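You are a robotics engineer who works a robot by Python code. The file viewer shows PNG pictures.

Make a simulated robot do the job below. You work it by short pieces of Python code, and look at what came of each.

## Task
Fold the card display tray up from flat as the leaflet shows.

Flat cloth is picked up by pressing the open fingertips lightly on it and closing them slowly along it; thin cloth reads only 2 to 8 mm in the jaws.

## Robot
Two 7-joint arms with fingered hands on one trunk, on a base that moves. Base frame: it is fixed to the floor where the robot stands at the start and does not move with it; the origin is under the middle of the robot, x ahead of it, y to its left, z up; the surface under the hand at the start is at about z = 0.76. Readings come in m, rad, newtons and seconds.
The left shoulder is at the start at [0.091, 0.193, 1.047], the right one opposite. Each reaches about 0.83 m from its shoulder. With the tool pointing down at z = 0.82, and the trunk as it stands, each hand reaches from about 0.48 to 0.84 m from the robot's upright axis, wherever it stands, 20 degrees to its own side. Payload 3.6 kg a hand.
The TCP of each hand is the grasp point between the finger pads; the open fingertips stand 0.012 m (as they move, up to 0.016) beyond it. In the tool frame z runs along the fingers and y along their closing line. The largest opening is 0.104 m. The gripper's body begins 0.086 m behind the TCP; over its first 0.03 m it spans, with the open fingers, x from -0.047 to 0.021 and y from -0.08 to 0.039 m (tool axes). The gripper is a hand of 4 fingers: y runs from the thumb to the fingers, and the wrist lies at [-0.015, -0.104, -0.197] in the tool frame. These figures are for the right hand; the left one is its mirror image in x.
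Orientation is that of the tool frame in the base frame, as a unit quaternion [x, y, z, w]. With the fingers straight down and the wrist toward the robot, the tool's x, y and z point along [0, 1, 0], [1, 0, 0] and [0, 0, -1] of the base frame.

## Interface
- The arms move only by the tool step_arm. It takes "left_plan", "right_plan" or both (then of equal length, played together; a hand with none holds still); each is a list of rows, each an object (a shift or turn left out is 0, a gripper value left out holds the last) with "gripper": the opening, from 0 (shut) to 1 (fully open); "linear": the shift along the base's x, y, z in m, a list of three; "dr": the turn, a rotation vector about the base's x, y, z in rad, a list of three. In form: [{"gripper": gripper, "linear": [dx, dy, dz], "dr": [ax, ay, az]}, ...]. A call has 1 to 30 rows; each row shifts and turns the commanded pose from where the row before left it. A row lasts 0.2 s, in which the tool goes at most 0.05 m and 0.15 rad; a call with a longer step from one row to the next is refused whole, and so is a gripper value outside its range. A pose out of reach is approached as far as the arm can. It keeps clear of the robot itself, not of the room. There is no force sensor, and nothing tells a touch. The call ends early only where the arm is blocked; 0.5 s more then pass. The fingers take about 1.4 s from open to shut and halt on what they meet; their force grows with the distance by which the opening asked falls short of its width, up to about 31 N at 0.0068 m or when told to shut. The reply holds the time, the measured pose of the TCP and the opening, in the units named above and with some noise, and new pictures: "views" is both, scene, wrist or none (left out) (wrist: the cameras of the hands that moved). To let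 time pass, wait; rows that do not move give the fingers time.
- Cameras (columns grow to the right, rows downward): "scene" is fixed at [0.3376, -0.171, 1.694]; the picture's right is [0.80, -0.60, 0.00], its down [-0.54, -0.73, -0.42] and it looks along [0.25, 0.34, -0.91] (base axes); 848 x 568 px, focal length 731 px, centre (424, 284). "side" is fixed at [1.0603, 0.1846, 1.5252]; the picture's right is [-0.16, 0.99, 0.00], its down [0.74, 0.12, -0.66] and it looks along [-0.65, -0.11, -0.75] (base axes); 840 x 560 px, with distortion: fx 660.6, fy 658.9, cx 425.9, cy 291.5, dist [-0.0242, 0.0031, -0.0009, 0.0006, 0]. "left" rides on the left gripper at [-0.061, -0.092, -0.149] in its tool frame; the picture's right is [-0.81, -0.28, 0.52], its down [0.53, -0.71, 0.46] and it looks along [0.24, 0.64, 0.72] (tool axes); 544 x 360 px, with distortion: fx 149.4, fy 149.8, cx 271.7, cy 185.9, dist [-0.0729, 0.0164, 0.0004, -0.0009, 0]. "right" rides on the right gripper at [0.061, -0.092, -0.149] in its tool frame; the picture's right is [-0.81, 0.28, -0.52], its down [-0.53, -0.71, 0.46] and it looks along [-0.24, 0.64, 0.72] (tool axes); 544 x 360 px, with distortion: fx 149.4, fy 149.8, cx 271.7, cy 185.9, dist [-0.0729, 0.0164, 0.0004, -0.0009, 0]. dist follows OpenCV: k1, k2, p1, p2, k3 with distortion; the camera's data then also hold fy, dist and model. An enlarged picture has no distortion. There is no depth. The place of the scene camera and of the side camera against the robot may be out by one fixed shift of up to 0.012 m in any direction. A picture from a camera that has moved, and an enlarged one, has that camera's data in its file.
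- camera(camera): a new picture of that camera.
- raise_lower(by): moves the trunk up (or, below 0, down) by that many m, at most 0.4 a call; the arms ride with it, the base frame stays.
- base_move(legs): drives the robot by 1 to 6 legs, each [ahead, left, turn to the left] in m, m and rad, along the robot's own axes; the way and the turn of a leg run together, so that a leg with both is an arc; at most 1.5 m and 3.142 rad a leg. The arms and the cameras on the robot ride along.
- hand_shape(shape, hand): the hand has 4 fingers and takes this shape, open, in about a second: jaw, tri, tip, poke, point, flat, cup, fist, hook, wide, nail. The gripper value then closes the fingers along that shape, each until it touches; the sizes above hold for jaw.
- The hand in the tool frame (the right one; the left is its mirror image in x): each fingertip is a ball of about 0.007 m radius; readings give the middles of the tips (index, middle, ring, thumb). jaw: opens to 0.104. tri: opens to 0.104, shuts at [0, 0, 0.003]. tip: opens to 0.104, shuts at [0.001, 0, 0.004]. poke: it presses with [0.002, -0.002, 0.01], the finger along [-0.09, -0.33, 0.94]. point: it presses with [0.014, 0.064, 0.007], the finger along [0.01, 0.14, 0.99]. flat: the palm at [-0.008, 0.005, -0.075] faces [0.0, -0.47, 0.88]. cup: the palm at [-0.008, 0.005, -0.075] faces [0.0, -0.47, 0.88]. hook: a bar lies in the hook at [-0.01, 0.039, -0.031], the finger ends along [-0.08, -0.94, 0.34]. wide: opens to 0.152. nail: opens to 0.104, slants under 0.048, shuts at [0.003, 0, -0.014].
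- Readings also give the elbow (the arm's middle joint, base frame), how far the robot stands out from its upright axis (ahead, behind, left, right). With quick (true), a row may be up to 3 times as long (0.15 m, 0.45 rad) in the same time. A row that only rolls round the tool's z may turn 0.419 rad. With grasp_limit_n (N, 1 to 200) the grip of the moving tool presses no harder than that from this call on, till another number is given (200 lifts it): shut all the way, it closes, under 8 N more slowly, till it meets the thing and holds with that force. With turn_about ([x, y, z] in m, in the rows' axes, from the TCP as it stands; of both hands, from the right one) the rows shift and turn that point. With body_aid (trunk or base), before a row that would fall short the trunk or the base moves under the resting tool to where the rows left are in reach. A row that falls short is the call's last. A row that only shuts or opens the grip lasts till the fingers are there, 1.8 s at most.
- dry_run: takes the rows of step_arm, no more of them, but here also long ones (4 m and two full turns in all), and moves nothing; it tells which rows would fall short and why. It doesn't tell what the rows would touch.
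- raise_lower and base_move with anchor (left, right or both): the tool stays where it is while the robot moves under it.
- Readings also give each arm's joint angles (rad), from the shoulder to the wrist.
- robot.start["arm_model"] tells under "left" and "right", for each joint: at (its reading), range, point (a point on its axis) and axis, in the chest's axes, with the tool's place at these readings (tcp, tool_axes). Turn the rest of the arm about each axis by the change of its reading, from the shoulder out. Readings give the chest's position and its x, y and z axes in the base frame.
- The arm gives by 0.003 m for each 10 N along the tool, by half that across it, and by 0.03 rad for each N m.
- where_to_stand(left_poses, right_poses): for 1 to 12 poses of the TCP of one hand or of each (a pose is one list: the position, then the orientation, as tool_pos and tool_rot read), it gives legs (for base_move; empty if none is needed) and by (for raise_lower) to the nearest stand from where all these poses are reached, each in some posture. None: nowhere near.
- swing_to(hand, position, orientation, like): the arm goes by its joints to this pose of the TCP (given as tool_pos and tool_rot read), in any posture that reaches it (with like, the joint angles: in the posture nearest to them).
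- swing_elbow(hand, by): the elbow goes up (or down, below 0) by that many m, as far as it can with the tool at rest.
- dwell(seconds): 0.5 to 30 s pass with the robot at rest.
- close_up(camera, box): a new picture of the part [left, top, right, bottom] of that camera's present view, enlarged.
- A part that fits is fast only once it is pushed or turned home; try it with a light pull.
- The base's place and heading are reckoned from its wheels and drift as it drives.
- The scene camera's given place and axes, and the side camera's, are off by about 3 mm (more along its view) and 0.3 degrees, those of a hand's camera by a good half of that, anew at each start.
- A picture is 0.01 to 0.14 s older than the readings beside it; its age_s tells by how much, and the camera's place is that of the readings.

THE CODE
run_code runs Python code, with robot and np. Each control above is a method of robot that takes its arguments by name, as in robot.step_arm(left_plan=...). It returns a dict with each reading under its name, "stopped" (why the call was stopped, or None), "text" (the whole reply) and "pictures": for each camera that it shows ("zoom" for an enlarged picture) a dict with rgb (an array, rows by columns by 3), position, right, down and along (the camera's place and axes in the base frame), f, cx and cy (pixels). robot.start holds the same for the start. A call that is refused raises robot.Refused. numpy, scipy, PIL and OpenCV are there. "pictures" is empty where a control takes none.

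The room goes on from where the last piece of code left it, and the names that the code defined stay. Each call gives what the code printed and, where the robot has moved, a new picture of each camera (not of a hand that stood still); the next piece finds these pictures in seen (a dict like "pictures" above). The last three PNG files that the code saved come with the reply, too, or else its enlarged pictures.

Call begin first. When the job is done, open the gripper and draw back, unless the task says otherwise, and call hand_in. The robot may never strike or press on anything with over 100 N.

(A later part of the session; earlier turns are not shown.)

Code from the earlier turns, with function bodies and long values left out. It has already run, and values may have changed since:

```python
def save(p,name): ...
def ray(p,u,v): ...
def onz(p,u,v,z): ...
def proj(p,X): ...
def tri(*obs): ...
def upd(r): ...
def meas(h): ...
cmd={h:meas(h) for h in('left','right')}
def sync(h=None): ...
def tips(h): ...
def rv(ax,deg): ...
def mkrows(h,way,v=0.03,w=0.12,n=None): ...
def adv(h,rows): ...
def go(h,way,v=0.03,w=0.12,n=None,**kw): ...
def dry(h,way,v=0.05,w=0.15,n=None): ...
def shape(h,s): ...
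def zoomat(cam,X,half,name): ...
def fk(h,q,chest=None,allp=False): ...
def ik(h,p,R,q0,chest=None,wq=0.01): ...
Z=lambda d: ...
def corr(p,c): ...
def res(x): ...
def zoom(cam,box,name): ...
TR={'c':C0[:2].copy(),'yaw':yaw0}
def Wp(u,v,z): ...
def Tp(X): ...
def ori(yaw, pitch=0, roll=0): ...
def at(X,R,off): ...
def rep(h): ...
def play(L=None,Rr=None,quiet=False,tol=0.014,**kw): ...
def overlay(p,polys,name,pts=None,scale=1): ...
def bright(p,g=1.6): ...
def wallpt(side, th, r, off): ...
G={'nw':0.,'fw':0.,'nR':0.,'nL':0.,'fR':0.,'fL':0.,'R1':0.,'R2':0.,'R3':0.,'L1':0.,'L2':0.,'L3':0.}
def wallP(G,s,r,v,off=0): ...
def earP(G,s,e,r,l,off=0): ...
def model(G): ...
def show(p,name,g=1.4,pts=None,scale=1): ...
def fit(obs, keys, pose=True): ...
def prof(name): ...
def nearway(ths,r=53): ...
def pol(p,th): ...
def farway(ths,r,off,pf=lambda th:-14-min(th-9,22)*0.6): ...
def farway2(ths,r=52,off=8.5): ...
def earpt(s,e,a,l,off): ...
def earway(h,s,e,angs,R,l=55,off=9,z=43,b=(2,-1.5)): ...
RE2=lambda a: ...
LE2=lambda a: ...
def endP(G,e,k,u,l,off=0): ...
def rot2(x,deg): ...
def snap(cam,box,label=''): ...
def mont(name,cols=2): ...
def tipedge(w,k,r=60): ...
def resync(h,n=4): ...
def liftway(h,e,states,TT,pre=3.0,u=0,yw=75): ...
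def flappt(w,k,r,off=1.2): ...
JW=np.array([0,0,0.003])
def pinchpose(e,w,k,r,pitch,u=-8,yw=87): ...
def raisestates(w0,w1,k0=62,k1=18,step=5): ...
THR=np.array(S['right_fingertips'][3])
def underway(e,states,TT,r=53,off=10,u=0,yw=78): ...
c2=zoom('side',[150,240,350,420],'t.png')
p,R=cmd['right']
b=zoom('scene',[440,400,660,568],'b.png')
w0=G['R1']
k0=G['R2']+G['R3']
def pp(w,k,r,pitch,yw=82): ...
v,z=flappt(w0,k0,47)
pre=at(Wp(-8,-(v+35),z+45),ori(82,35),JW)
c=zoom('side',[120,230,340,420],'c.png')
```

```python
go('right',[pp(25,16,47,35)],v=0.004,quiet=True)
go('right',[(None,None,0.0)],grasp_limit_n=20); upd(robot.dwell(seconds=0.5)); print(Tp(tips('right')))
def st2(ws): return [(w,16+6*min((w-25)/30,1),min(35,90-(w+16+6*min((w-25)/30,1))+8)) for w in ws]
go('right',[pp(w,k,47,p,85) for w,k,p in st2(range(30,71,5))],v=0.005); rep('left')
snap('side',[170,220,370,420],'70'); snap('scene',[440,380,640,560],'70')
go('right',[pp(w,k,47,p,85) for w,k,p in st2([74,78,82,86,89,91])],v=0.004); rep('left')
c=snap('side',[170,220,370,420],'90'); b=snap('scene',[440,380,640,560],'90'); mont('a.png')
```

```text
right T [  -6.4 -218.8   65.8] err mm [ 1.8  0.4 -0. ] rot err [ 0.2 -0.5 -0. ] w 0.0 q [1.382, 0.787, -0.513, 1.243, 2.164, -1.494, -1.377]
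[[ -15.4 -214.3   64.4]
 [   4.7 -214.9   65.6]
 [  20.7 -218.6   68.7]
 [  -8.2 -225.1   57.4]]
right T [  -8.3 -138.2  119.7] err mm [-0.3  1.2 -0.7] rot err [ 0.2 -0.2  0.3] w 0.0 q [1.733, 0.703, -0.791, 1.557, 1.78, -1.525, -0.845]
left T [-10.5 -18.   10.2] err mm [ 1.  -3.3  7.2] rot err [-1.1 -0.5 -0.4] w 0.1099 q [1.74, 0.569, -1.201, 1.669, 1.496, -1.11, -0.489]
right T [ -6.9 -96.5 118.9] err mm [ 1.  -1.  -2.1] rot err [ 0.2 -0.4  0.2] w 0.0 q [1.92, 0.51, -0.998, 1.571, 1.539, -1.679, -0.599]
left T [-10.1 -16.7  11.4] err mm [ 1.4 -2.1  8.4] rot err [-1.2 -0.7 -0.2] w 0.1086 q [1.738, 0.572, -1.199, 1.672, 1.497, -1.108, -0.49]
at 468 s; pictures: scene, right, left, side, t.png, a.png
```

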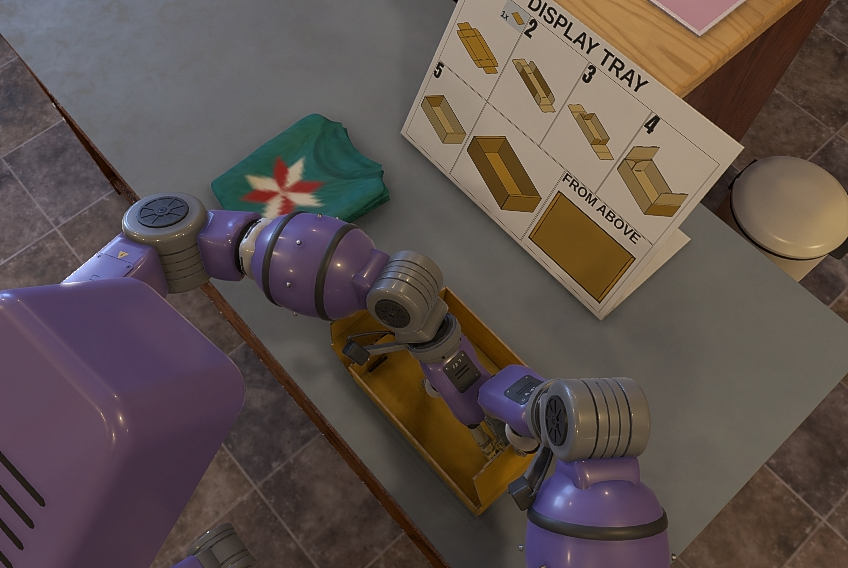

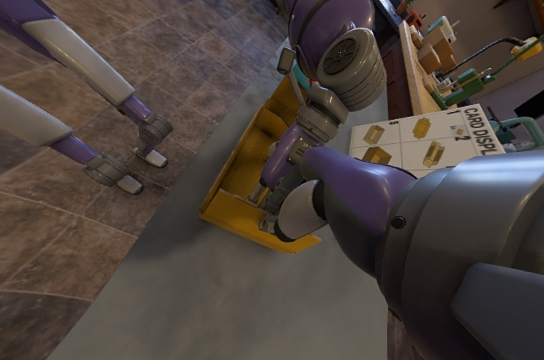

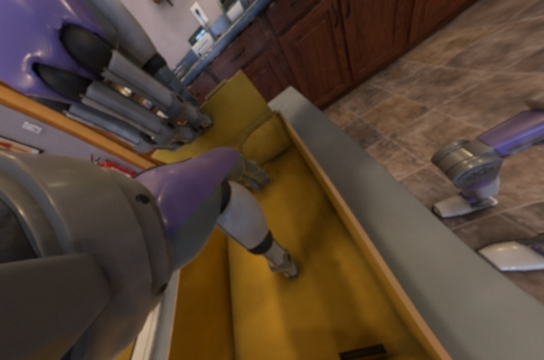

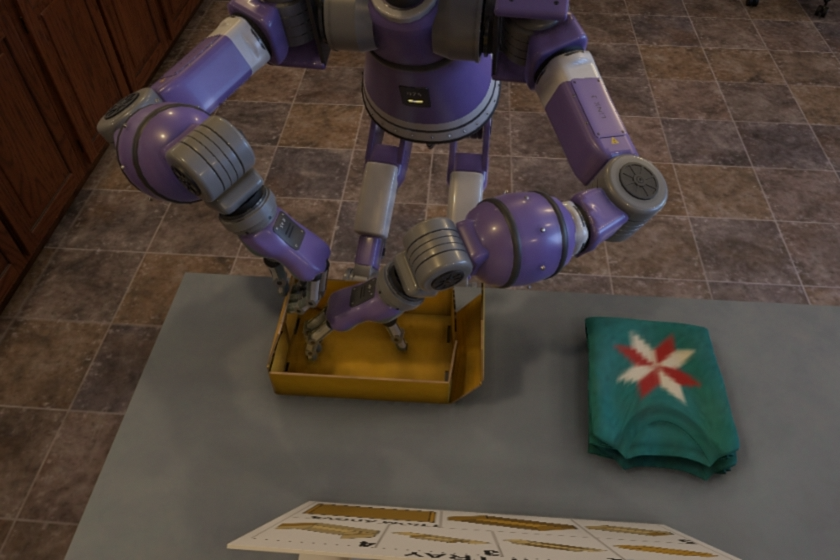

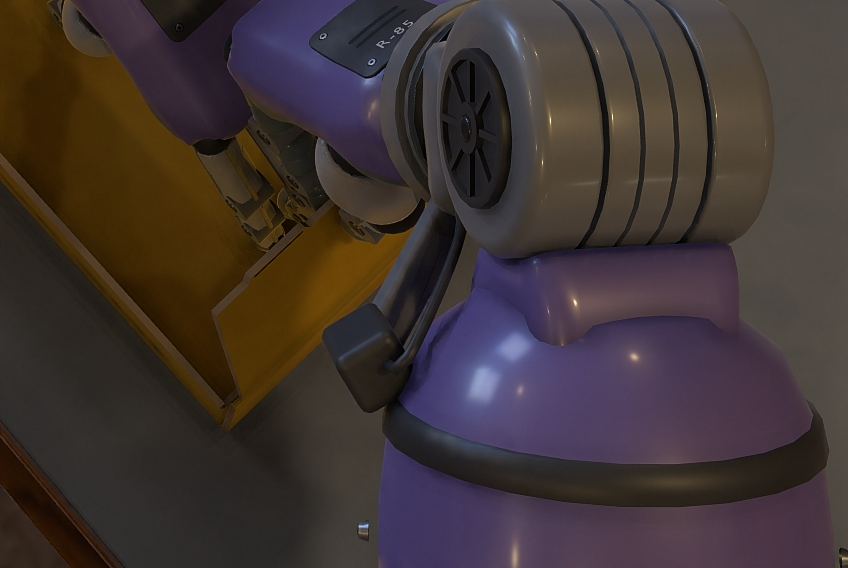

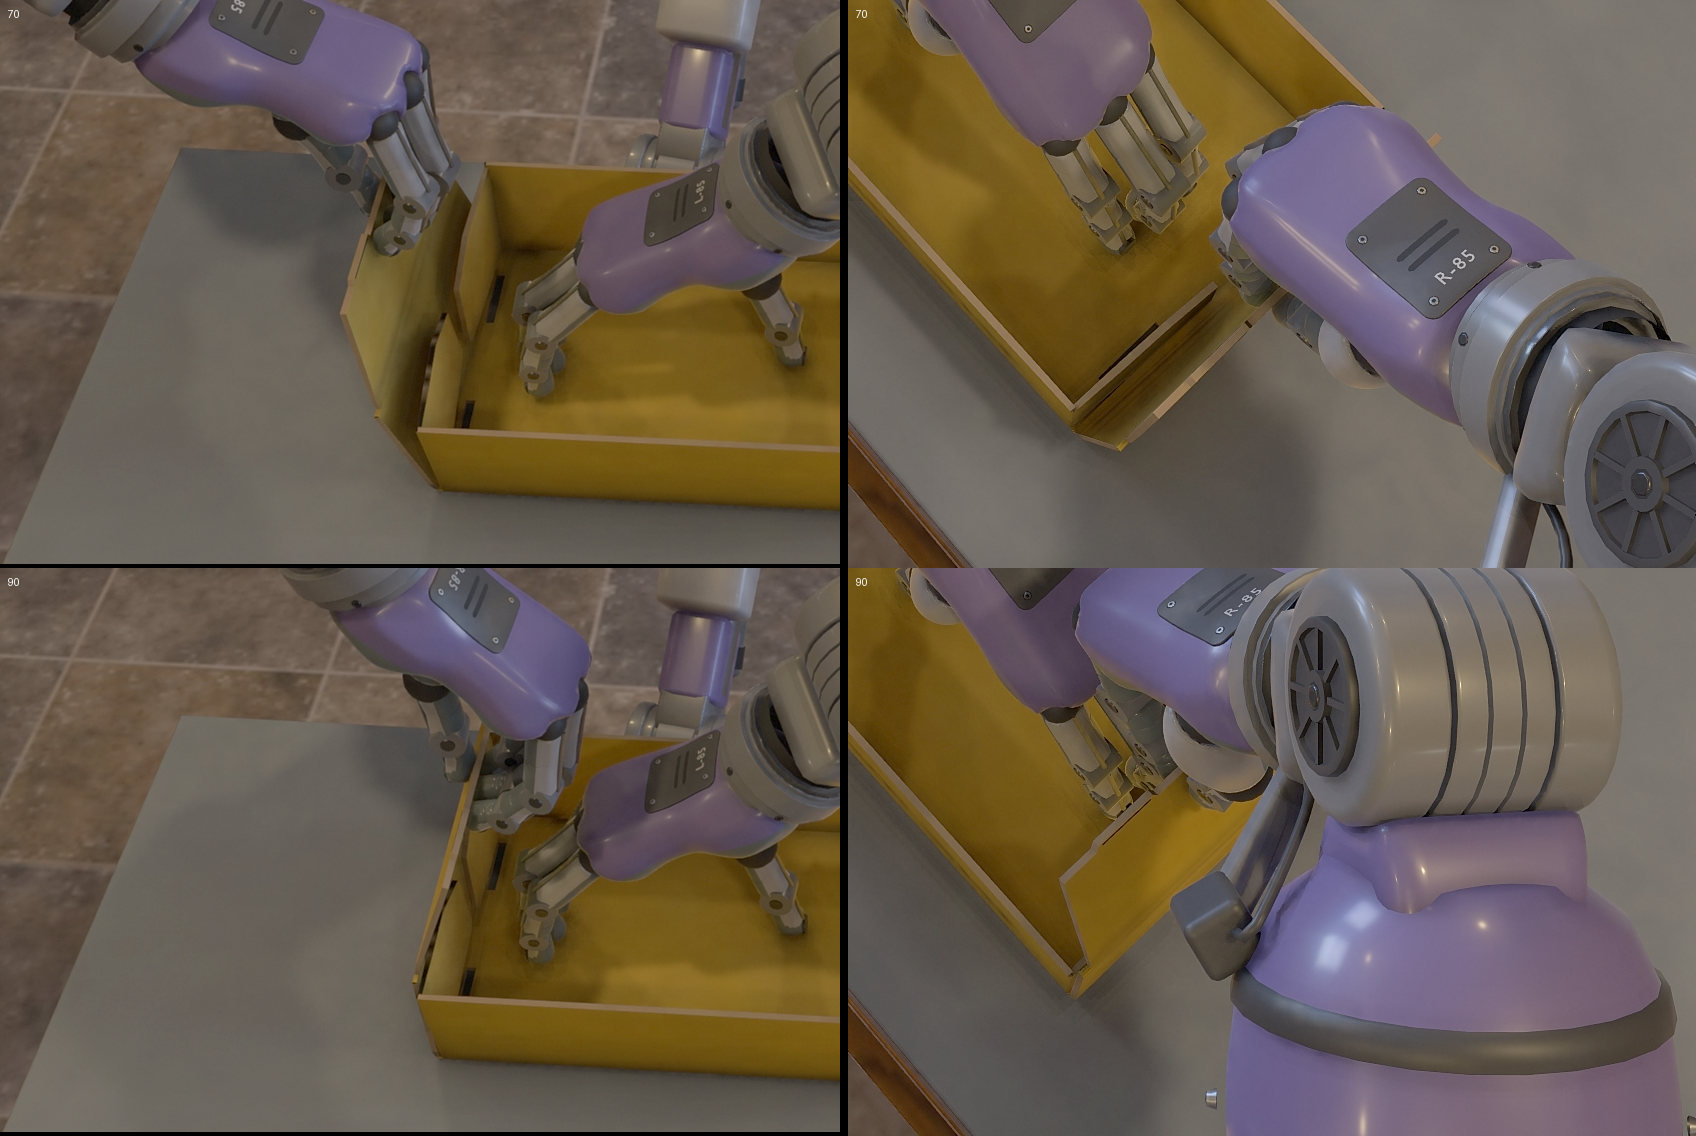

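```python
go('right',[pp(w,k,47,p,85) for w,k,p in[(85,22,-11),(76,24,-6),(66,26,0)]],v=0.006)
go('right',[(None,None,0.4)],quiet=True,grasp_limit_n=200)
p,R=cmd['right']; go('right',[(p+[0,0,0.055],R),(Wp(-8,-235,185),ori(84,26))],v=0.015)
go('left',[(Wp(-10,-14,28),ori(-88))],v=0.006); resync('left',2); HL=ori(-88)
go('left',[(None,None,0.55)],quiet=True); go('left',[(Wp(-10,22,28),HL)],v=0.012); go('left',[(Wp(-10,22,6),HL)],v=0.005); print(Tp(tips('left')))
c=zoom('side',[190,230,510,440],'c.png'); b=zoom('scene',[440,380,660,568],'b.png'); G.update(R1=61,R2=11,R3=11,L1=57,L2=13,L3=13); show(c,'c.png'); show(b,'b.png')
```

```text
right T [  -7.4 -142.1  120.8] err mm [0.6 1.6 2.1] rot err [ 0.5 -0.5 -0.1] w 0.0003 q [1.791, 0.693, -0.845, 1.569, 1.724, -1.56, -0.794]
right T [  -7.2 -233.8  185.7] err mm [0.8 1.2 0.7] rot err [ 0.2 -0.4 -0.4] w 0.0412 q [1.695, 0.827, -0.56, 1.29, 2.107, -1.641, -1.094]
left T [ -9.4 -14.6  28.9] err mm [ 0.6 -0.6  0.9] rot err [-0.1 -0.  -0.3] w 0.1099 q [1.777, 0.569, -1.187, 1.684, 1.508, -1.159, -0.45]
resync left [[0.9, -0.5, 0.9], [0.9, -0.5, 0.8]]
left T [-11.   20.5  27.1] err mm [-1.  -1.5 -0.9] rot err [-0.2 -0.  -0.3] w 0.0838 q [1.761, 0.67, -1.178, 1.728, 1.56, -1.152, -0.508]
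left T [-11.9  20.1  11.7] err mm [-1.9 -1.9  5.7] rot err [-0.5 -0.4 -0.3] w 0.0829 q [1.728, 0.668, -1.182, 1.719, 1.541, -1.124, -0.529]
[[-16.  -28.1   8. ]
 [  0.9 -28.4   9.4]
 [ 17.4 -29.4  12.6]
 [-13.   69.7   8.6]]
at 481 s; pictures: scene, right, left, side, c.png, b.png
```

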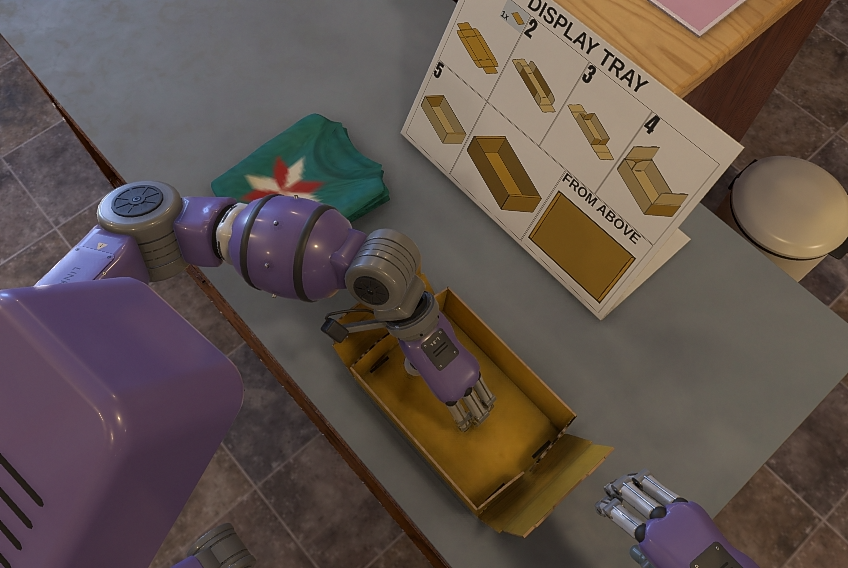

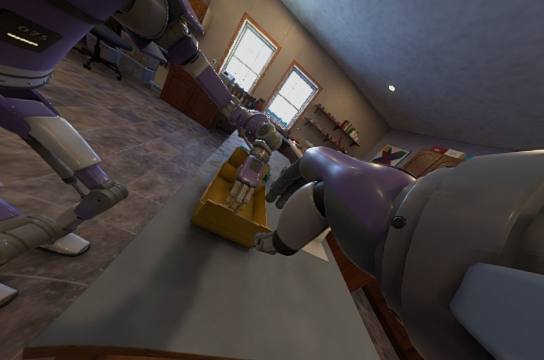

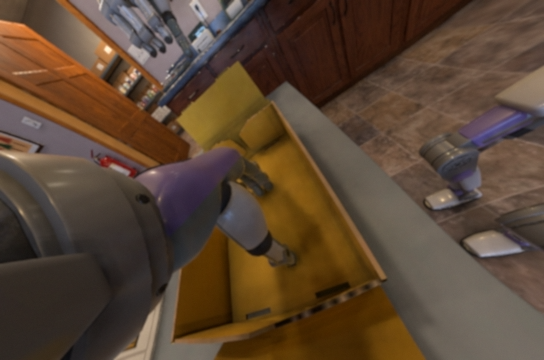

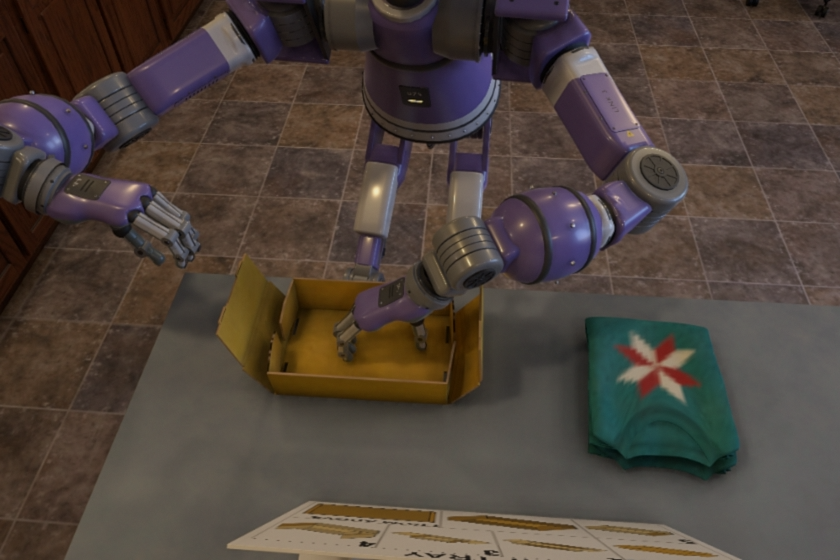

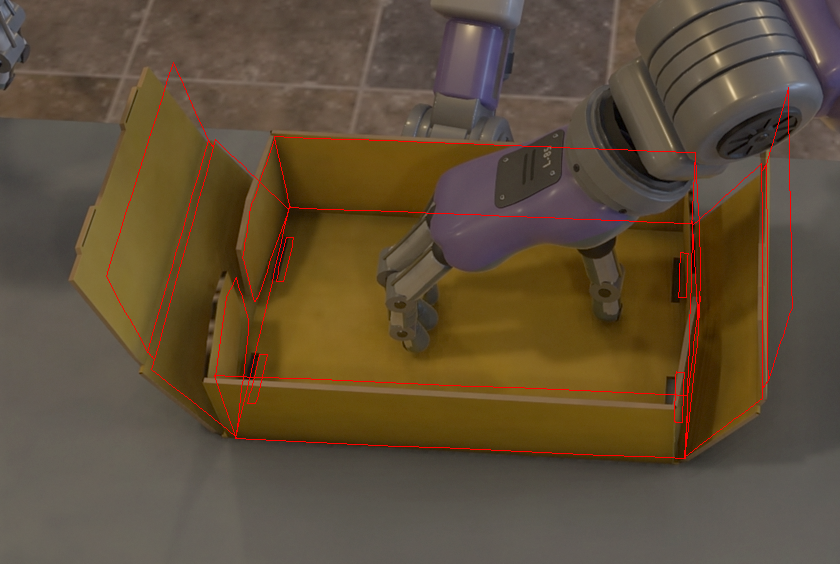

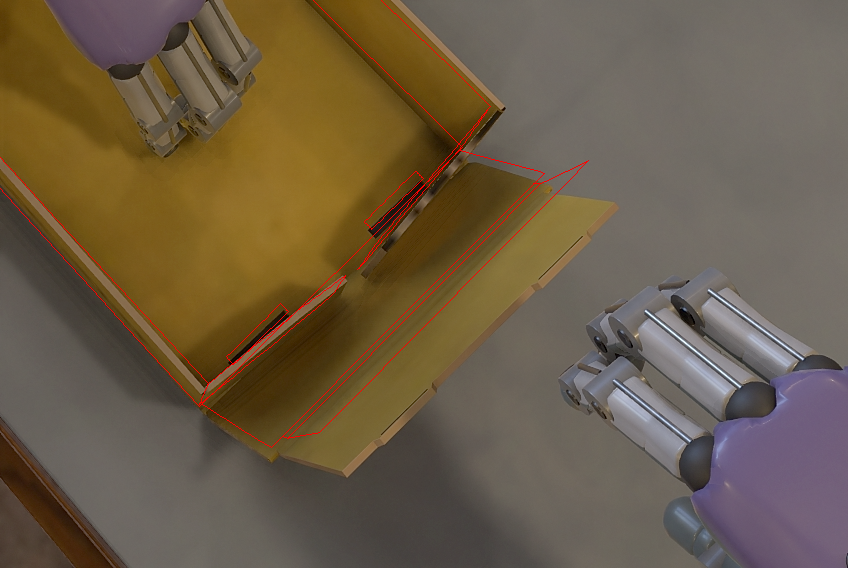

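```python
fit([(b,(224,364),(-56.2,-109.5,2)),(b,(421,180),(56.2,-109.5,2)),(c,(673,258),(-56.2,109.5,2)),(c,(671,302),(-24.8,109.5,2)),(c,(666,377),(24.8,109.5,2)),(c,(247,354),(24.8,-113.8,2)),
 (c,(73,278),lambda G:endP(G,-1,2,70.5,60)),(c,(148,68),lambda G:endP(G,-1,2,-70.5,60)),(b,(614,202),lambda G:endP(G,-1,2,70.5,60)),(b,(345,472),lambda G:endP(G,-1,2,-70.5,60)),(b,(547,184),lambda G:endP(G,-1,0,76.5,66)),(c,(143,371),lambda G:endP(G,-1,0,76.5,66))],['R1','R3'])
print(endP(G,-1,2,0,60),endP(G,-1,2,0,45))
def ft(e,F,T=None,sep=57,pitch=28,u=-9,yw=88):
    F=np.array(F,float)
    if T is None: T=F+sep*np.array([np.cos(np.radians(pitch)),-np.sin(np.radians(pitch))]); g=None
    else:
        T=np.array(T,float); d=T-F; pitch=np.degrees(np.arctan2(-d[1],d[0])); g=max(0,(np.linalg.norm(d)-15)/104)
    m=(F+T)/2; p,R=at(Wp(u,e*m[0],m[1]),ori(-e*yw,pitch),np.array([0,0,0.0035])); return (p,R,g)
W1=[ft(-1,F) for F in[(200,150),(200,104),(175,108),(155,112),(130,112),(105,105),(88,94),(80,82)]]
W2=[ft(-1,(77,68),pitch=19),ft(-1,(74,55),pitch=10)]
W3=[ft(-1,(80,42),(130,38)),ft(-1,(88,32),(130,32)),ft(-1,(95,27),(129.5,27)),ft(-1,(101,25),(129,25))]
print(dry('right',[w[:2] for w in W1+W2+W3],n=1))
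go('right',W1[:2],v=0.015); resync('right',2)
go('right',W1[2:5],v=0.006); snap('side',[190,220,390,420],'P2')
go('right',W1[5:7],v=0.005); snap('side',[190,220,390,420],'P4'); rep('left')
go('right',W1[7:],v=0.004); snap('side',[190,220,390,420],'P5'); snap('right',[150,130,370,290],'P5'); mont('a.png'); print(Tp(tips('right')))
```

```text
c [0.5328 0.0164] yaw 5.17 {'R1': 61.2, 'R3': -1.4} res mm [2.5 0.7 1.2 0.7 0.9 2.5 1.3 3.1 2.1 1.1 1.6 2.4]
[   0.     -169.5647  122.6614] [   0.     -164.6315  108.4958]
every row is in reach
right fingertips at the last pose, as now bent (base frame): [[0.527, -0.07, 0.787], [0.544, -0.069, 0.787], [0.56, -0.069, 0.791], [0.536, -0.127, 0.788]]
right T [  -7.5 -226.7   92.9] err mm [ 1.6  0.1 -0.8] rot err [ 0.4 -0.3 -0.2] w 0.0412 q [1.525, 0.803, -0.585, 1.23, 2.117, -1.607, -1.319]
resync right [[1.6, 0.1, -0.5], [1.7, -0.1, -0.5]]
right T [ -11.7 -157.1  102.2] err mm [-2.7 -0.3  0.5] rot err [ 0.  -0.1 -0.3] w 0.0414 q [1.497, 0.75, -0.599, 1.431, 2.059, -1.464, -1.154]
right T [ -11.5 -115.7   85.6] err mm [-2.4 -0.9  1.9] rot err [ 0.1 -0.1 -0.1] w 0.0418 q [1.471, 0.702, -0.649, 1.485, 2.012, -1.368, -1.124]
left T [-13.1  23.9  13.2] err mm [-1.3 -1.6  7.2] rot err [ 0.  -0.3  0.1] w 0.0802 q [1.731, 0.665, -1.187, 1.719, 1.531, -1.127, -0.517]
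right T [  -9.6 -107.2   74.6] err mm [-0.6 -0.4  2.9] rot err [ 0.1 -0.1 -0.3] w 0.0414 q [1.452, 0.686, -0.656, 1.489, 1.995, -1.347, -1.136]
[[ -15.   -78.6   84.4]
 [   3.1  -82.9   84.1]
 [  18.3  -84.2   87.6]
 [ -10.2 -130.5   58.5]]
at 492 s; pictures: scene, right, side, t.png, a.png
```

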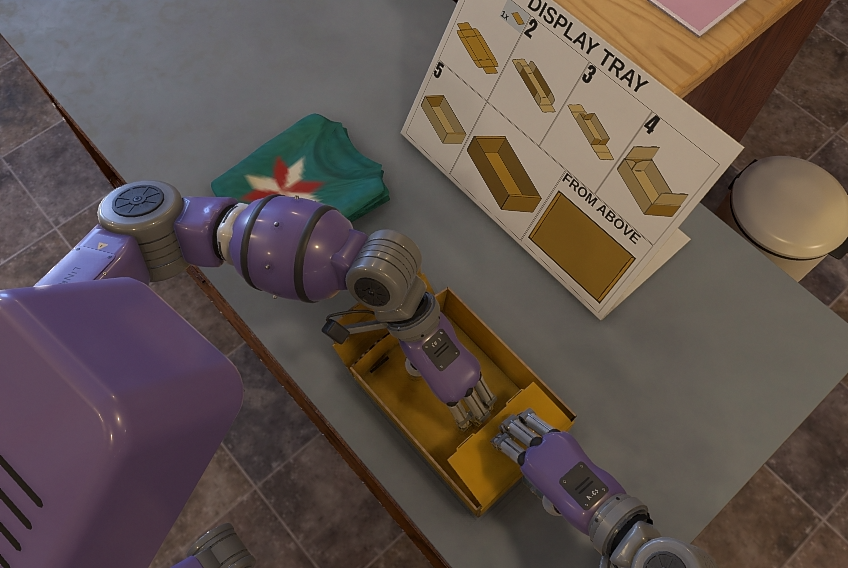

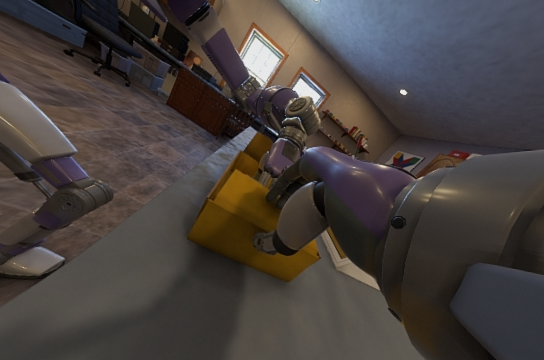

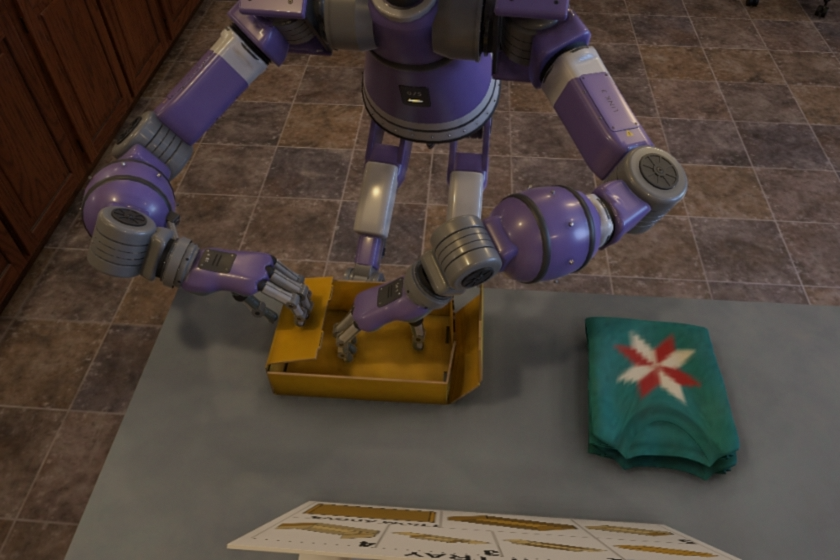

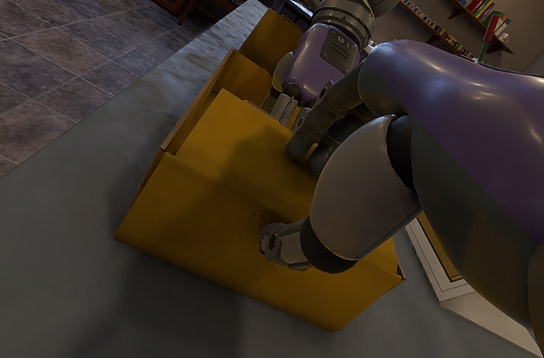

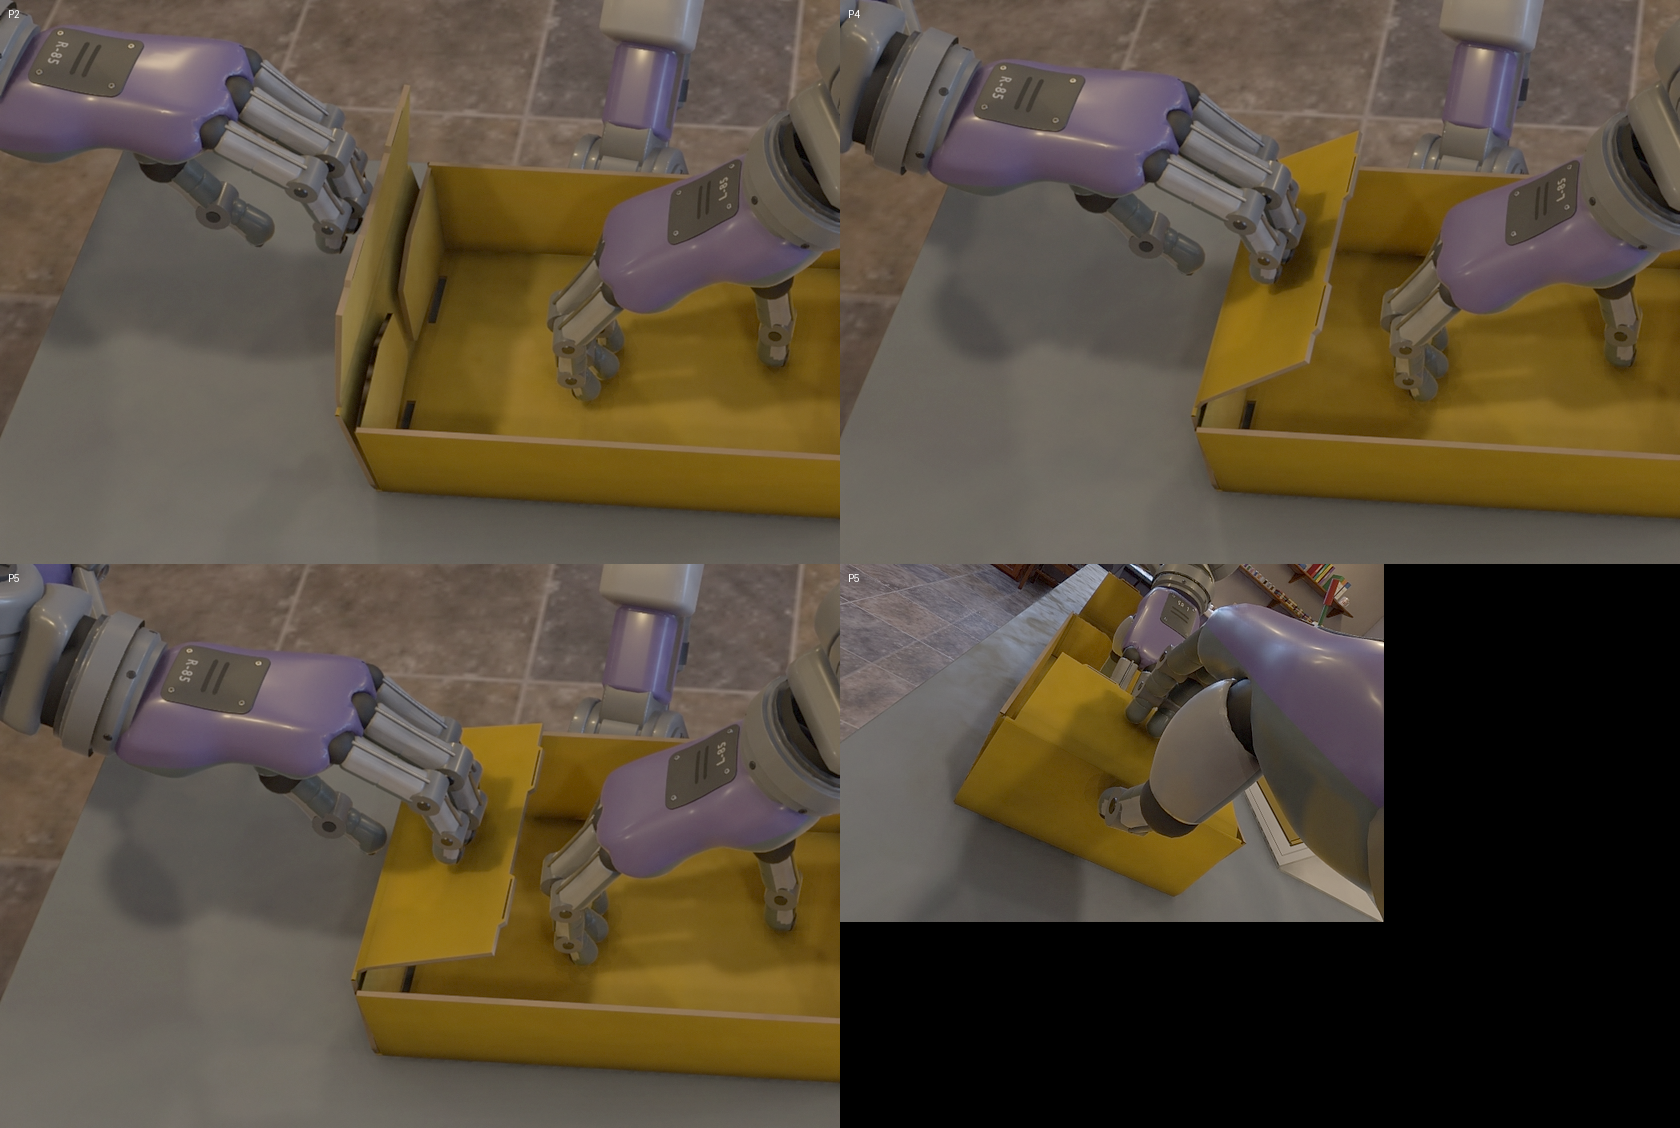

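```python
go('right',W2,v=0.003,w=0.04); snap('side',[210,240,370,410],'P7'); snap('scene',[440,370,620,540],'P7'); print(Tp(tips('right')))
def goG(h,way,n=4,**kw):
    rows=[]
    p,R=cmd[h]
    for wp in way:
        d=wp[0]-p; a=(wp[1]*R.inv()).as_rotvec()
        for i in range(n):
            row={'linear':[float(x) for x in d/n],'dr':[float(x) for x in a/n]}
            if i==1 and len(wp)>2 and wp[2] is not None: row['gripper']=float(wp[2])
            rows.append(row)
        p,R=wp[0],wp[1]
    return play(L=rows if h=='left' else None,Rr=rows if h=='right' else None,**kw)
goG('right',W3[:2]); print(Tp(tips('right'))); snap('side',[210,240,370,410],'P9'); snap('left',[215,80,335,200],'P9'); mont('a.png')
```

```text
right T [ -10.4 -103.6   56.8] err mm [-1.4 -0.9  3.3] rot err [-0.1 -0.  -0.2] w 0.0419 q [1.588, 0.661, -0.813, 1.56, 1.744, -1.398, -0.934]
[[ -15.3  -75.    57.4]
 [   0.7  -76.8   57.3]
 [  17.6  -77.8   61.6]
 [ -11.1 -130.8   48.8]]
right T [  -9.4 -107.4   38.9] err mm [-0.4  1.6  3.4] rot err [ 0.1 -0.1  0. ] w 0.029 q [1.641, 0.637, -0.897, 1.569, 1.62, -1.447, -0.869]
[[ -15.   -87.4   35. ]
 [   2.2  -86.    34. ]
 [  18.3  -87.6   38.7]
 [ -10.  -124.3   36.6]]
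at 497 s; pictures: scene, right, side, t.png, a.png
```

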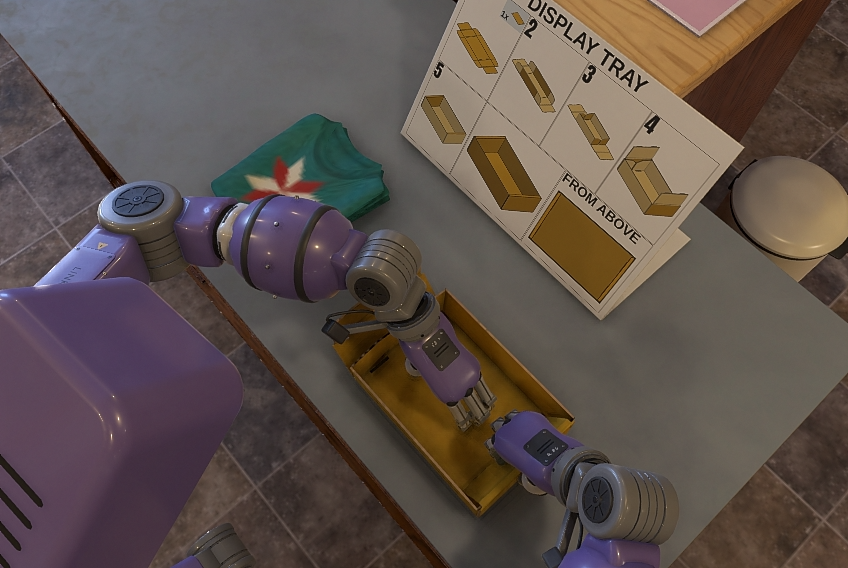

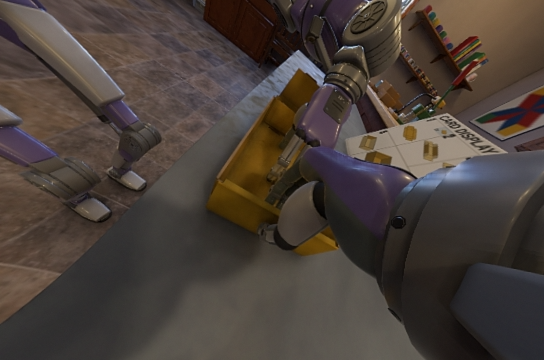

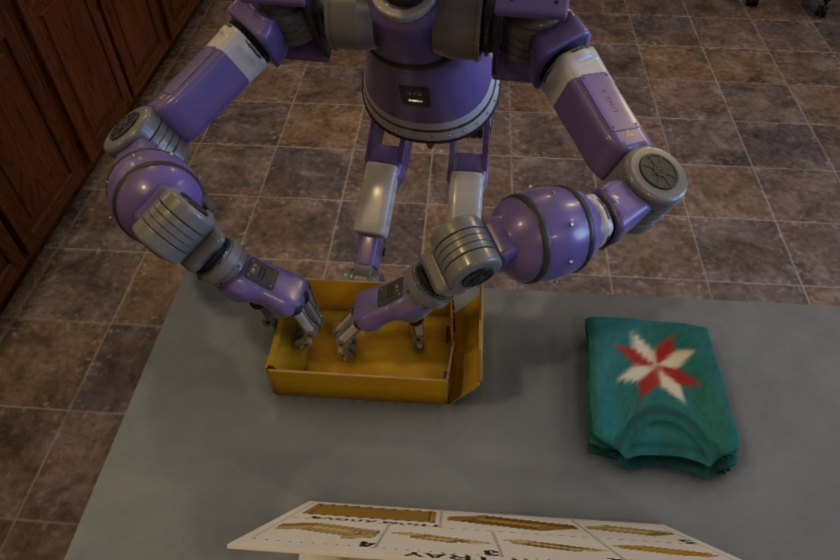

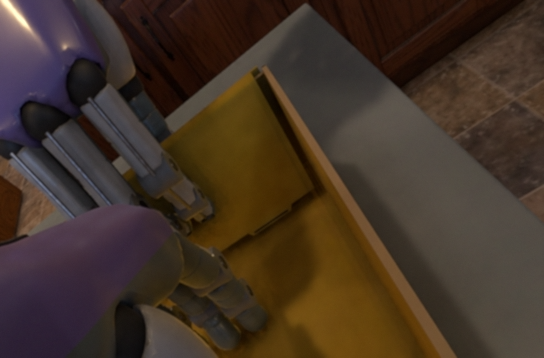

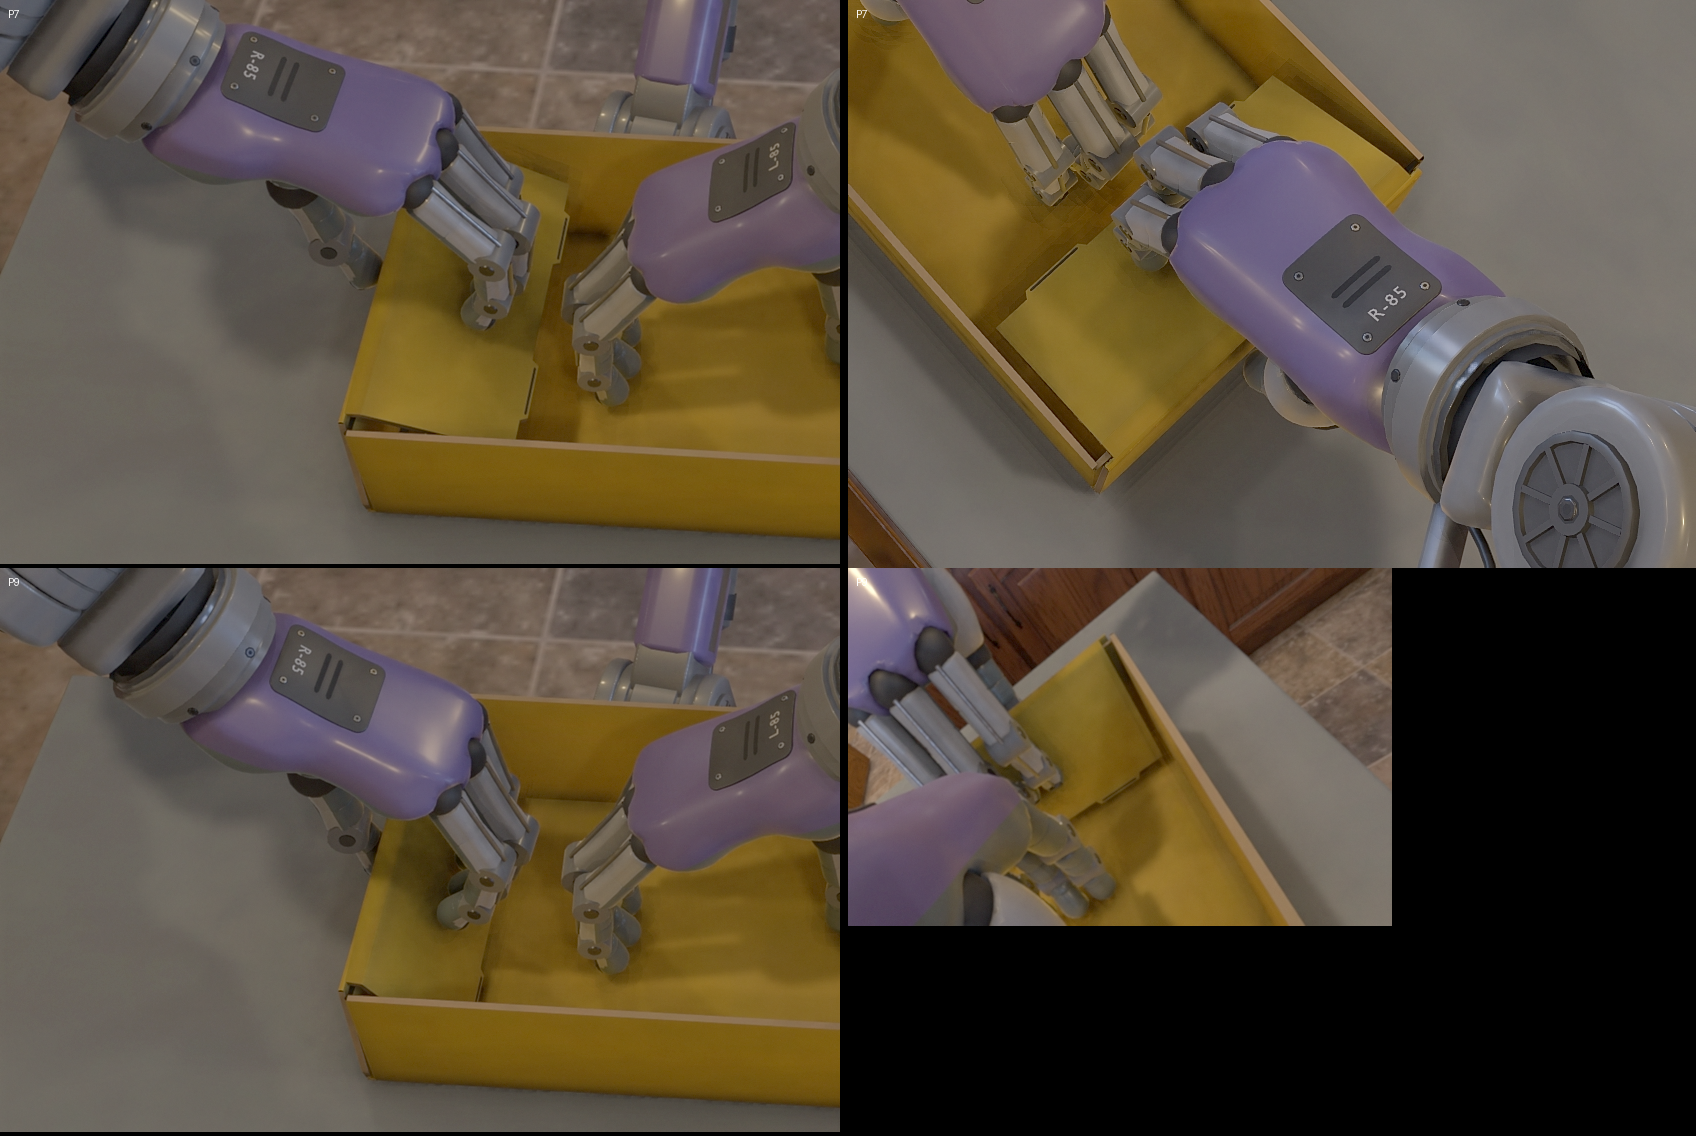

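```python
goG('right',[ft(-1,(93,26),(128,26))],n=6); print(Tp(tips('right'))); snap('left',[240,100,320,170],'P10')
goG('right',[ft(-1,(99,23),(127.5,23))],n=6); print(Tp(tips('right'))); snap('left',[240,100,320,170],'P11'); snap('side',[230,270,350,400],'P11'); snap('scene',[450,400,600,530],'P11'); mont('a.png')
```

```text
right T [ -10.7 -110.4   35.7] err mm [-1.7  0.1  6.2] rot err [ 0.2 -0.2  0. ] w 0.0215 q [1.632, 0.641, -0.895, 1.567, 1.618, -1.442, -0.878]
[[ -16.6  -94.2   32.9]
 [   0.6  -93.7   32.8]
 [  17.1  -94.5   36.1]
 [ -11.7 -125.2   33.3]]
right T [ -10.2 -112.1   34.5] err mm [-1.2  1.2  8. ] rot err [ 0.7 -0.4  0.3] w 0.0186 q [1.627, 0.644, -0.89, 1.567, 1.623, -1.438, -0.89]
[[ -15.6  -97.1   31. ]
 [   1.1  -95.3   31.8]
 [  18.6  -97.4   34.7]
 [ -10.1 -126.7   32.9]]
at 500 s; pictures: scene, right, side, t.png, a.png
```

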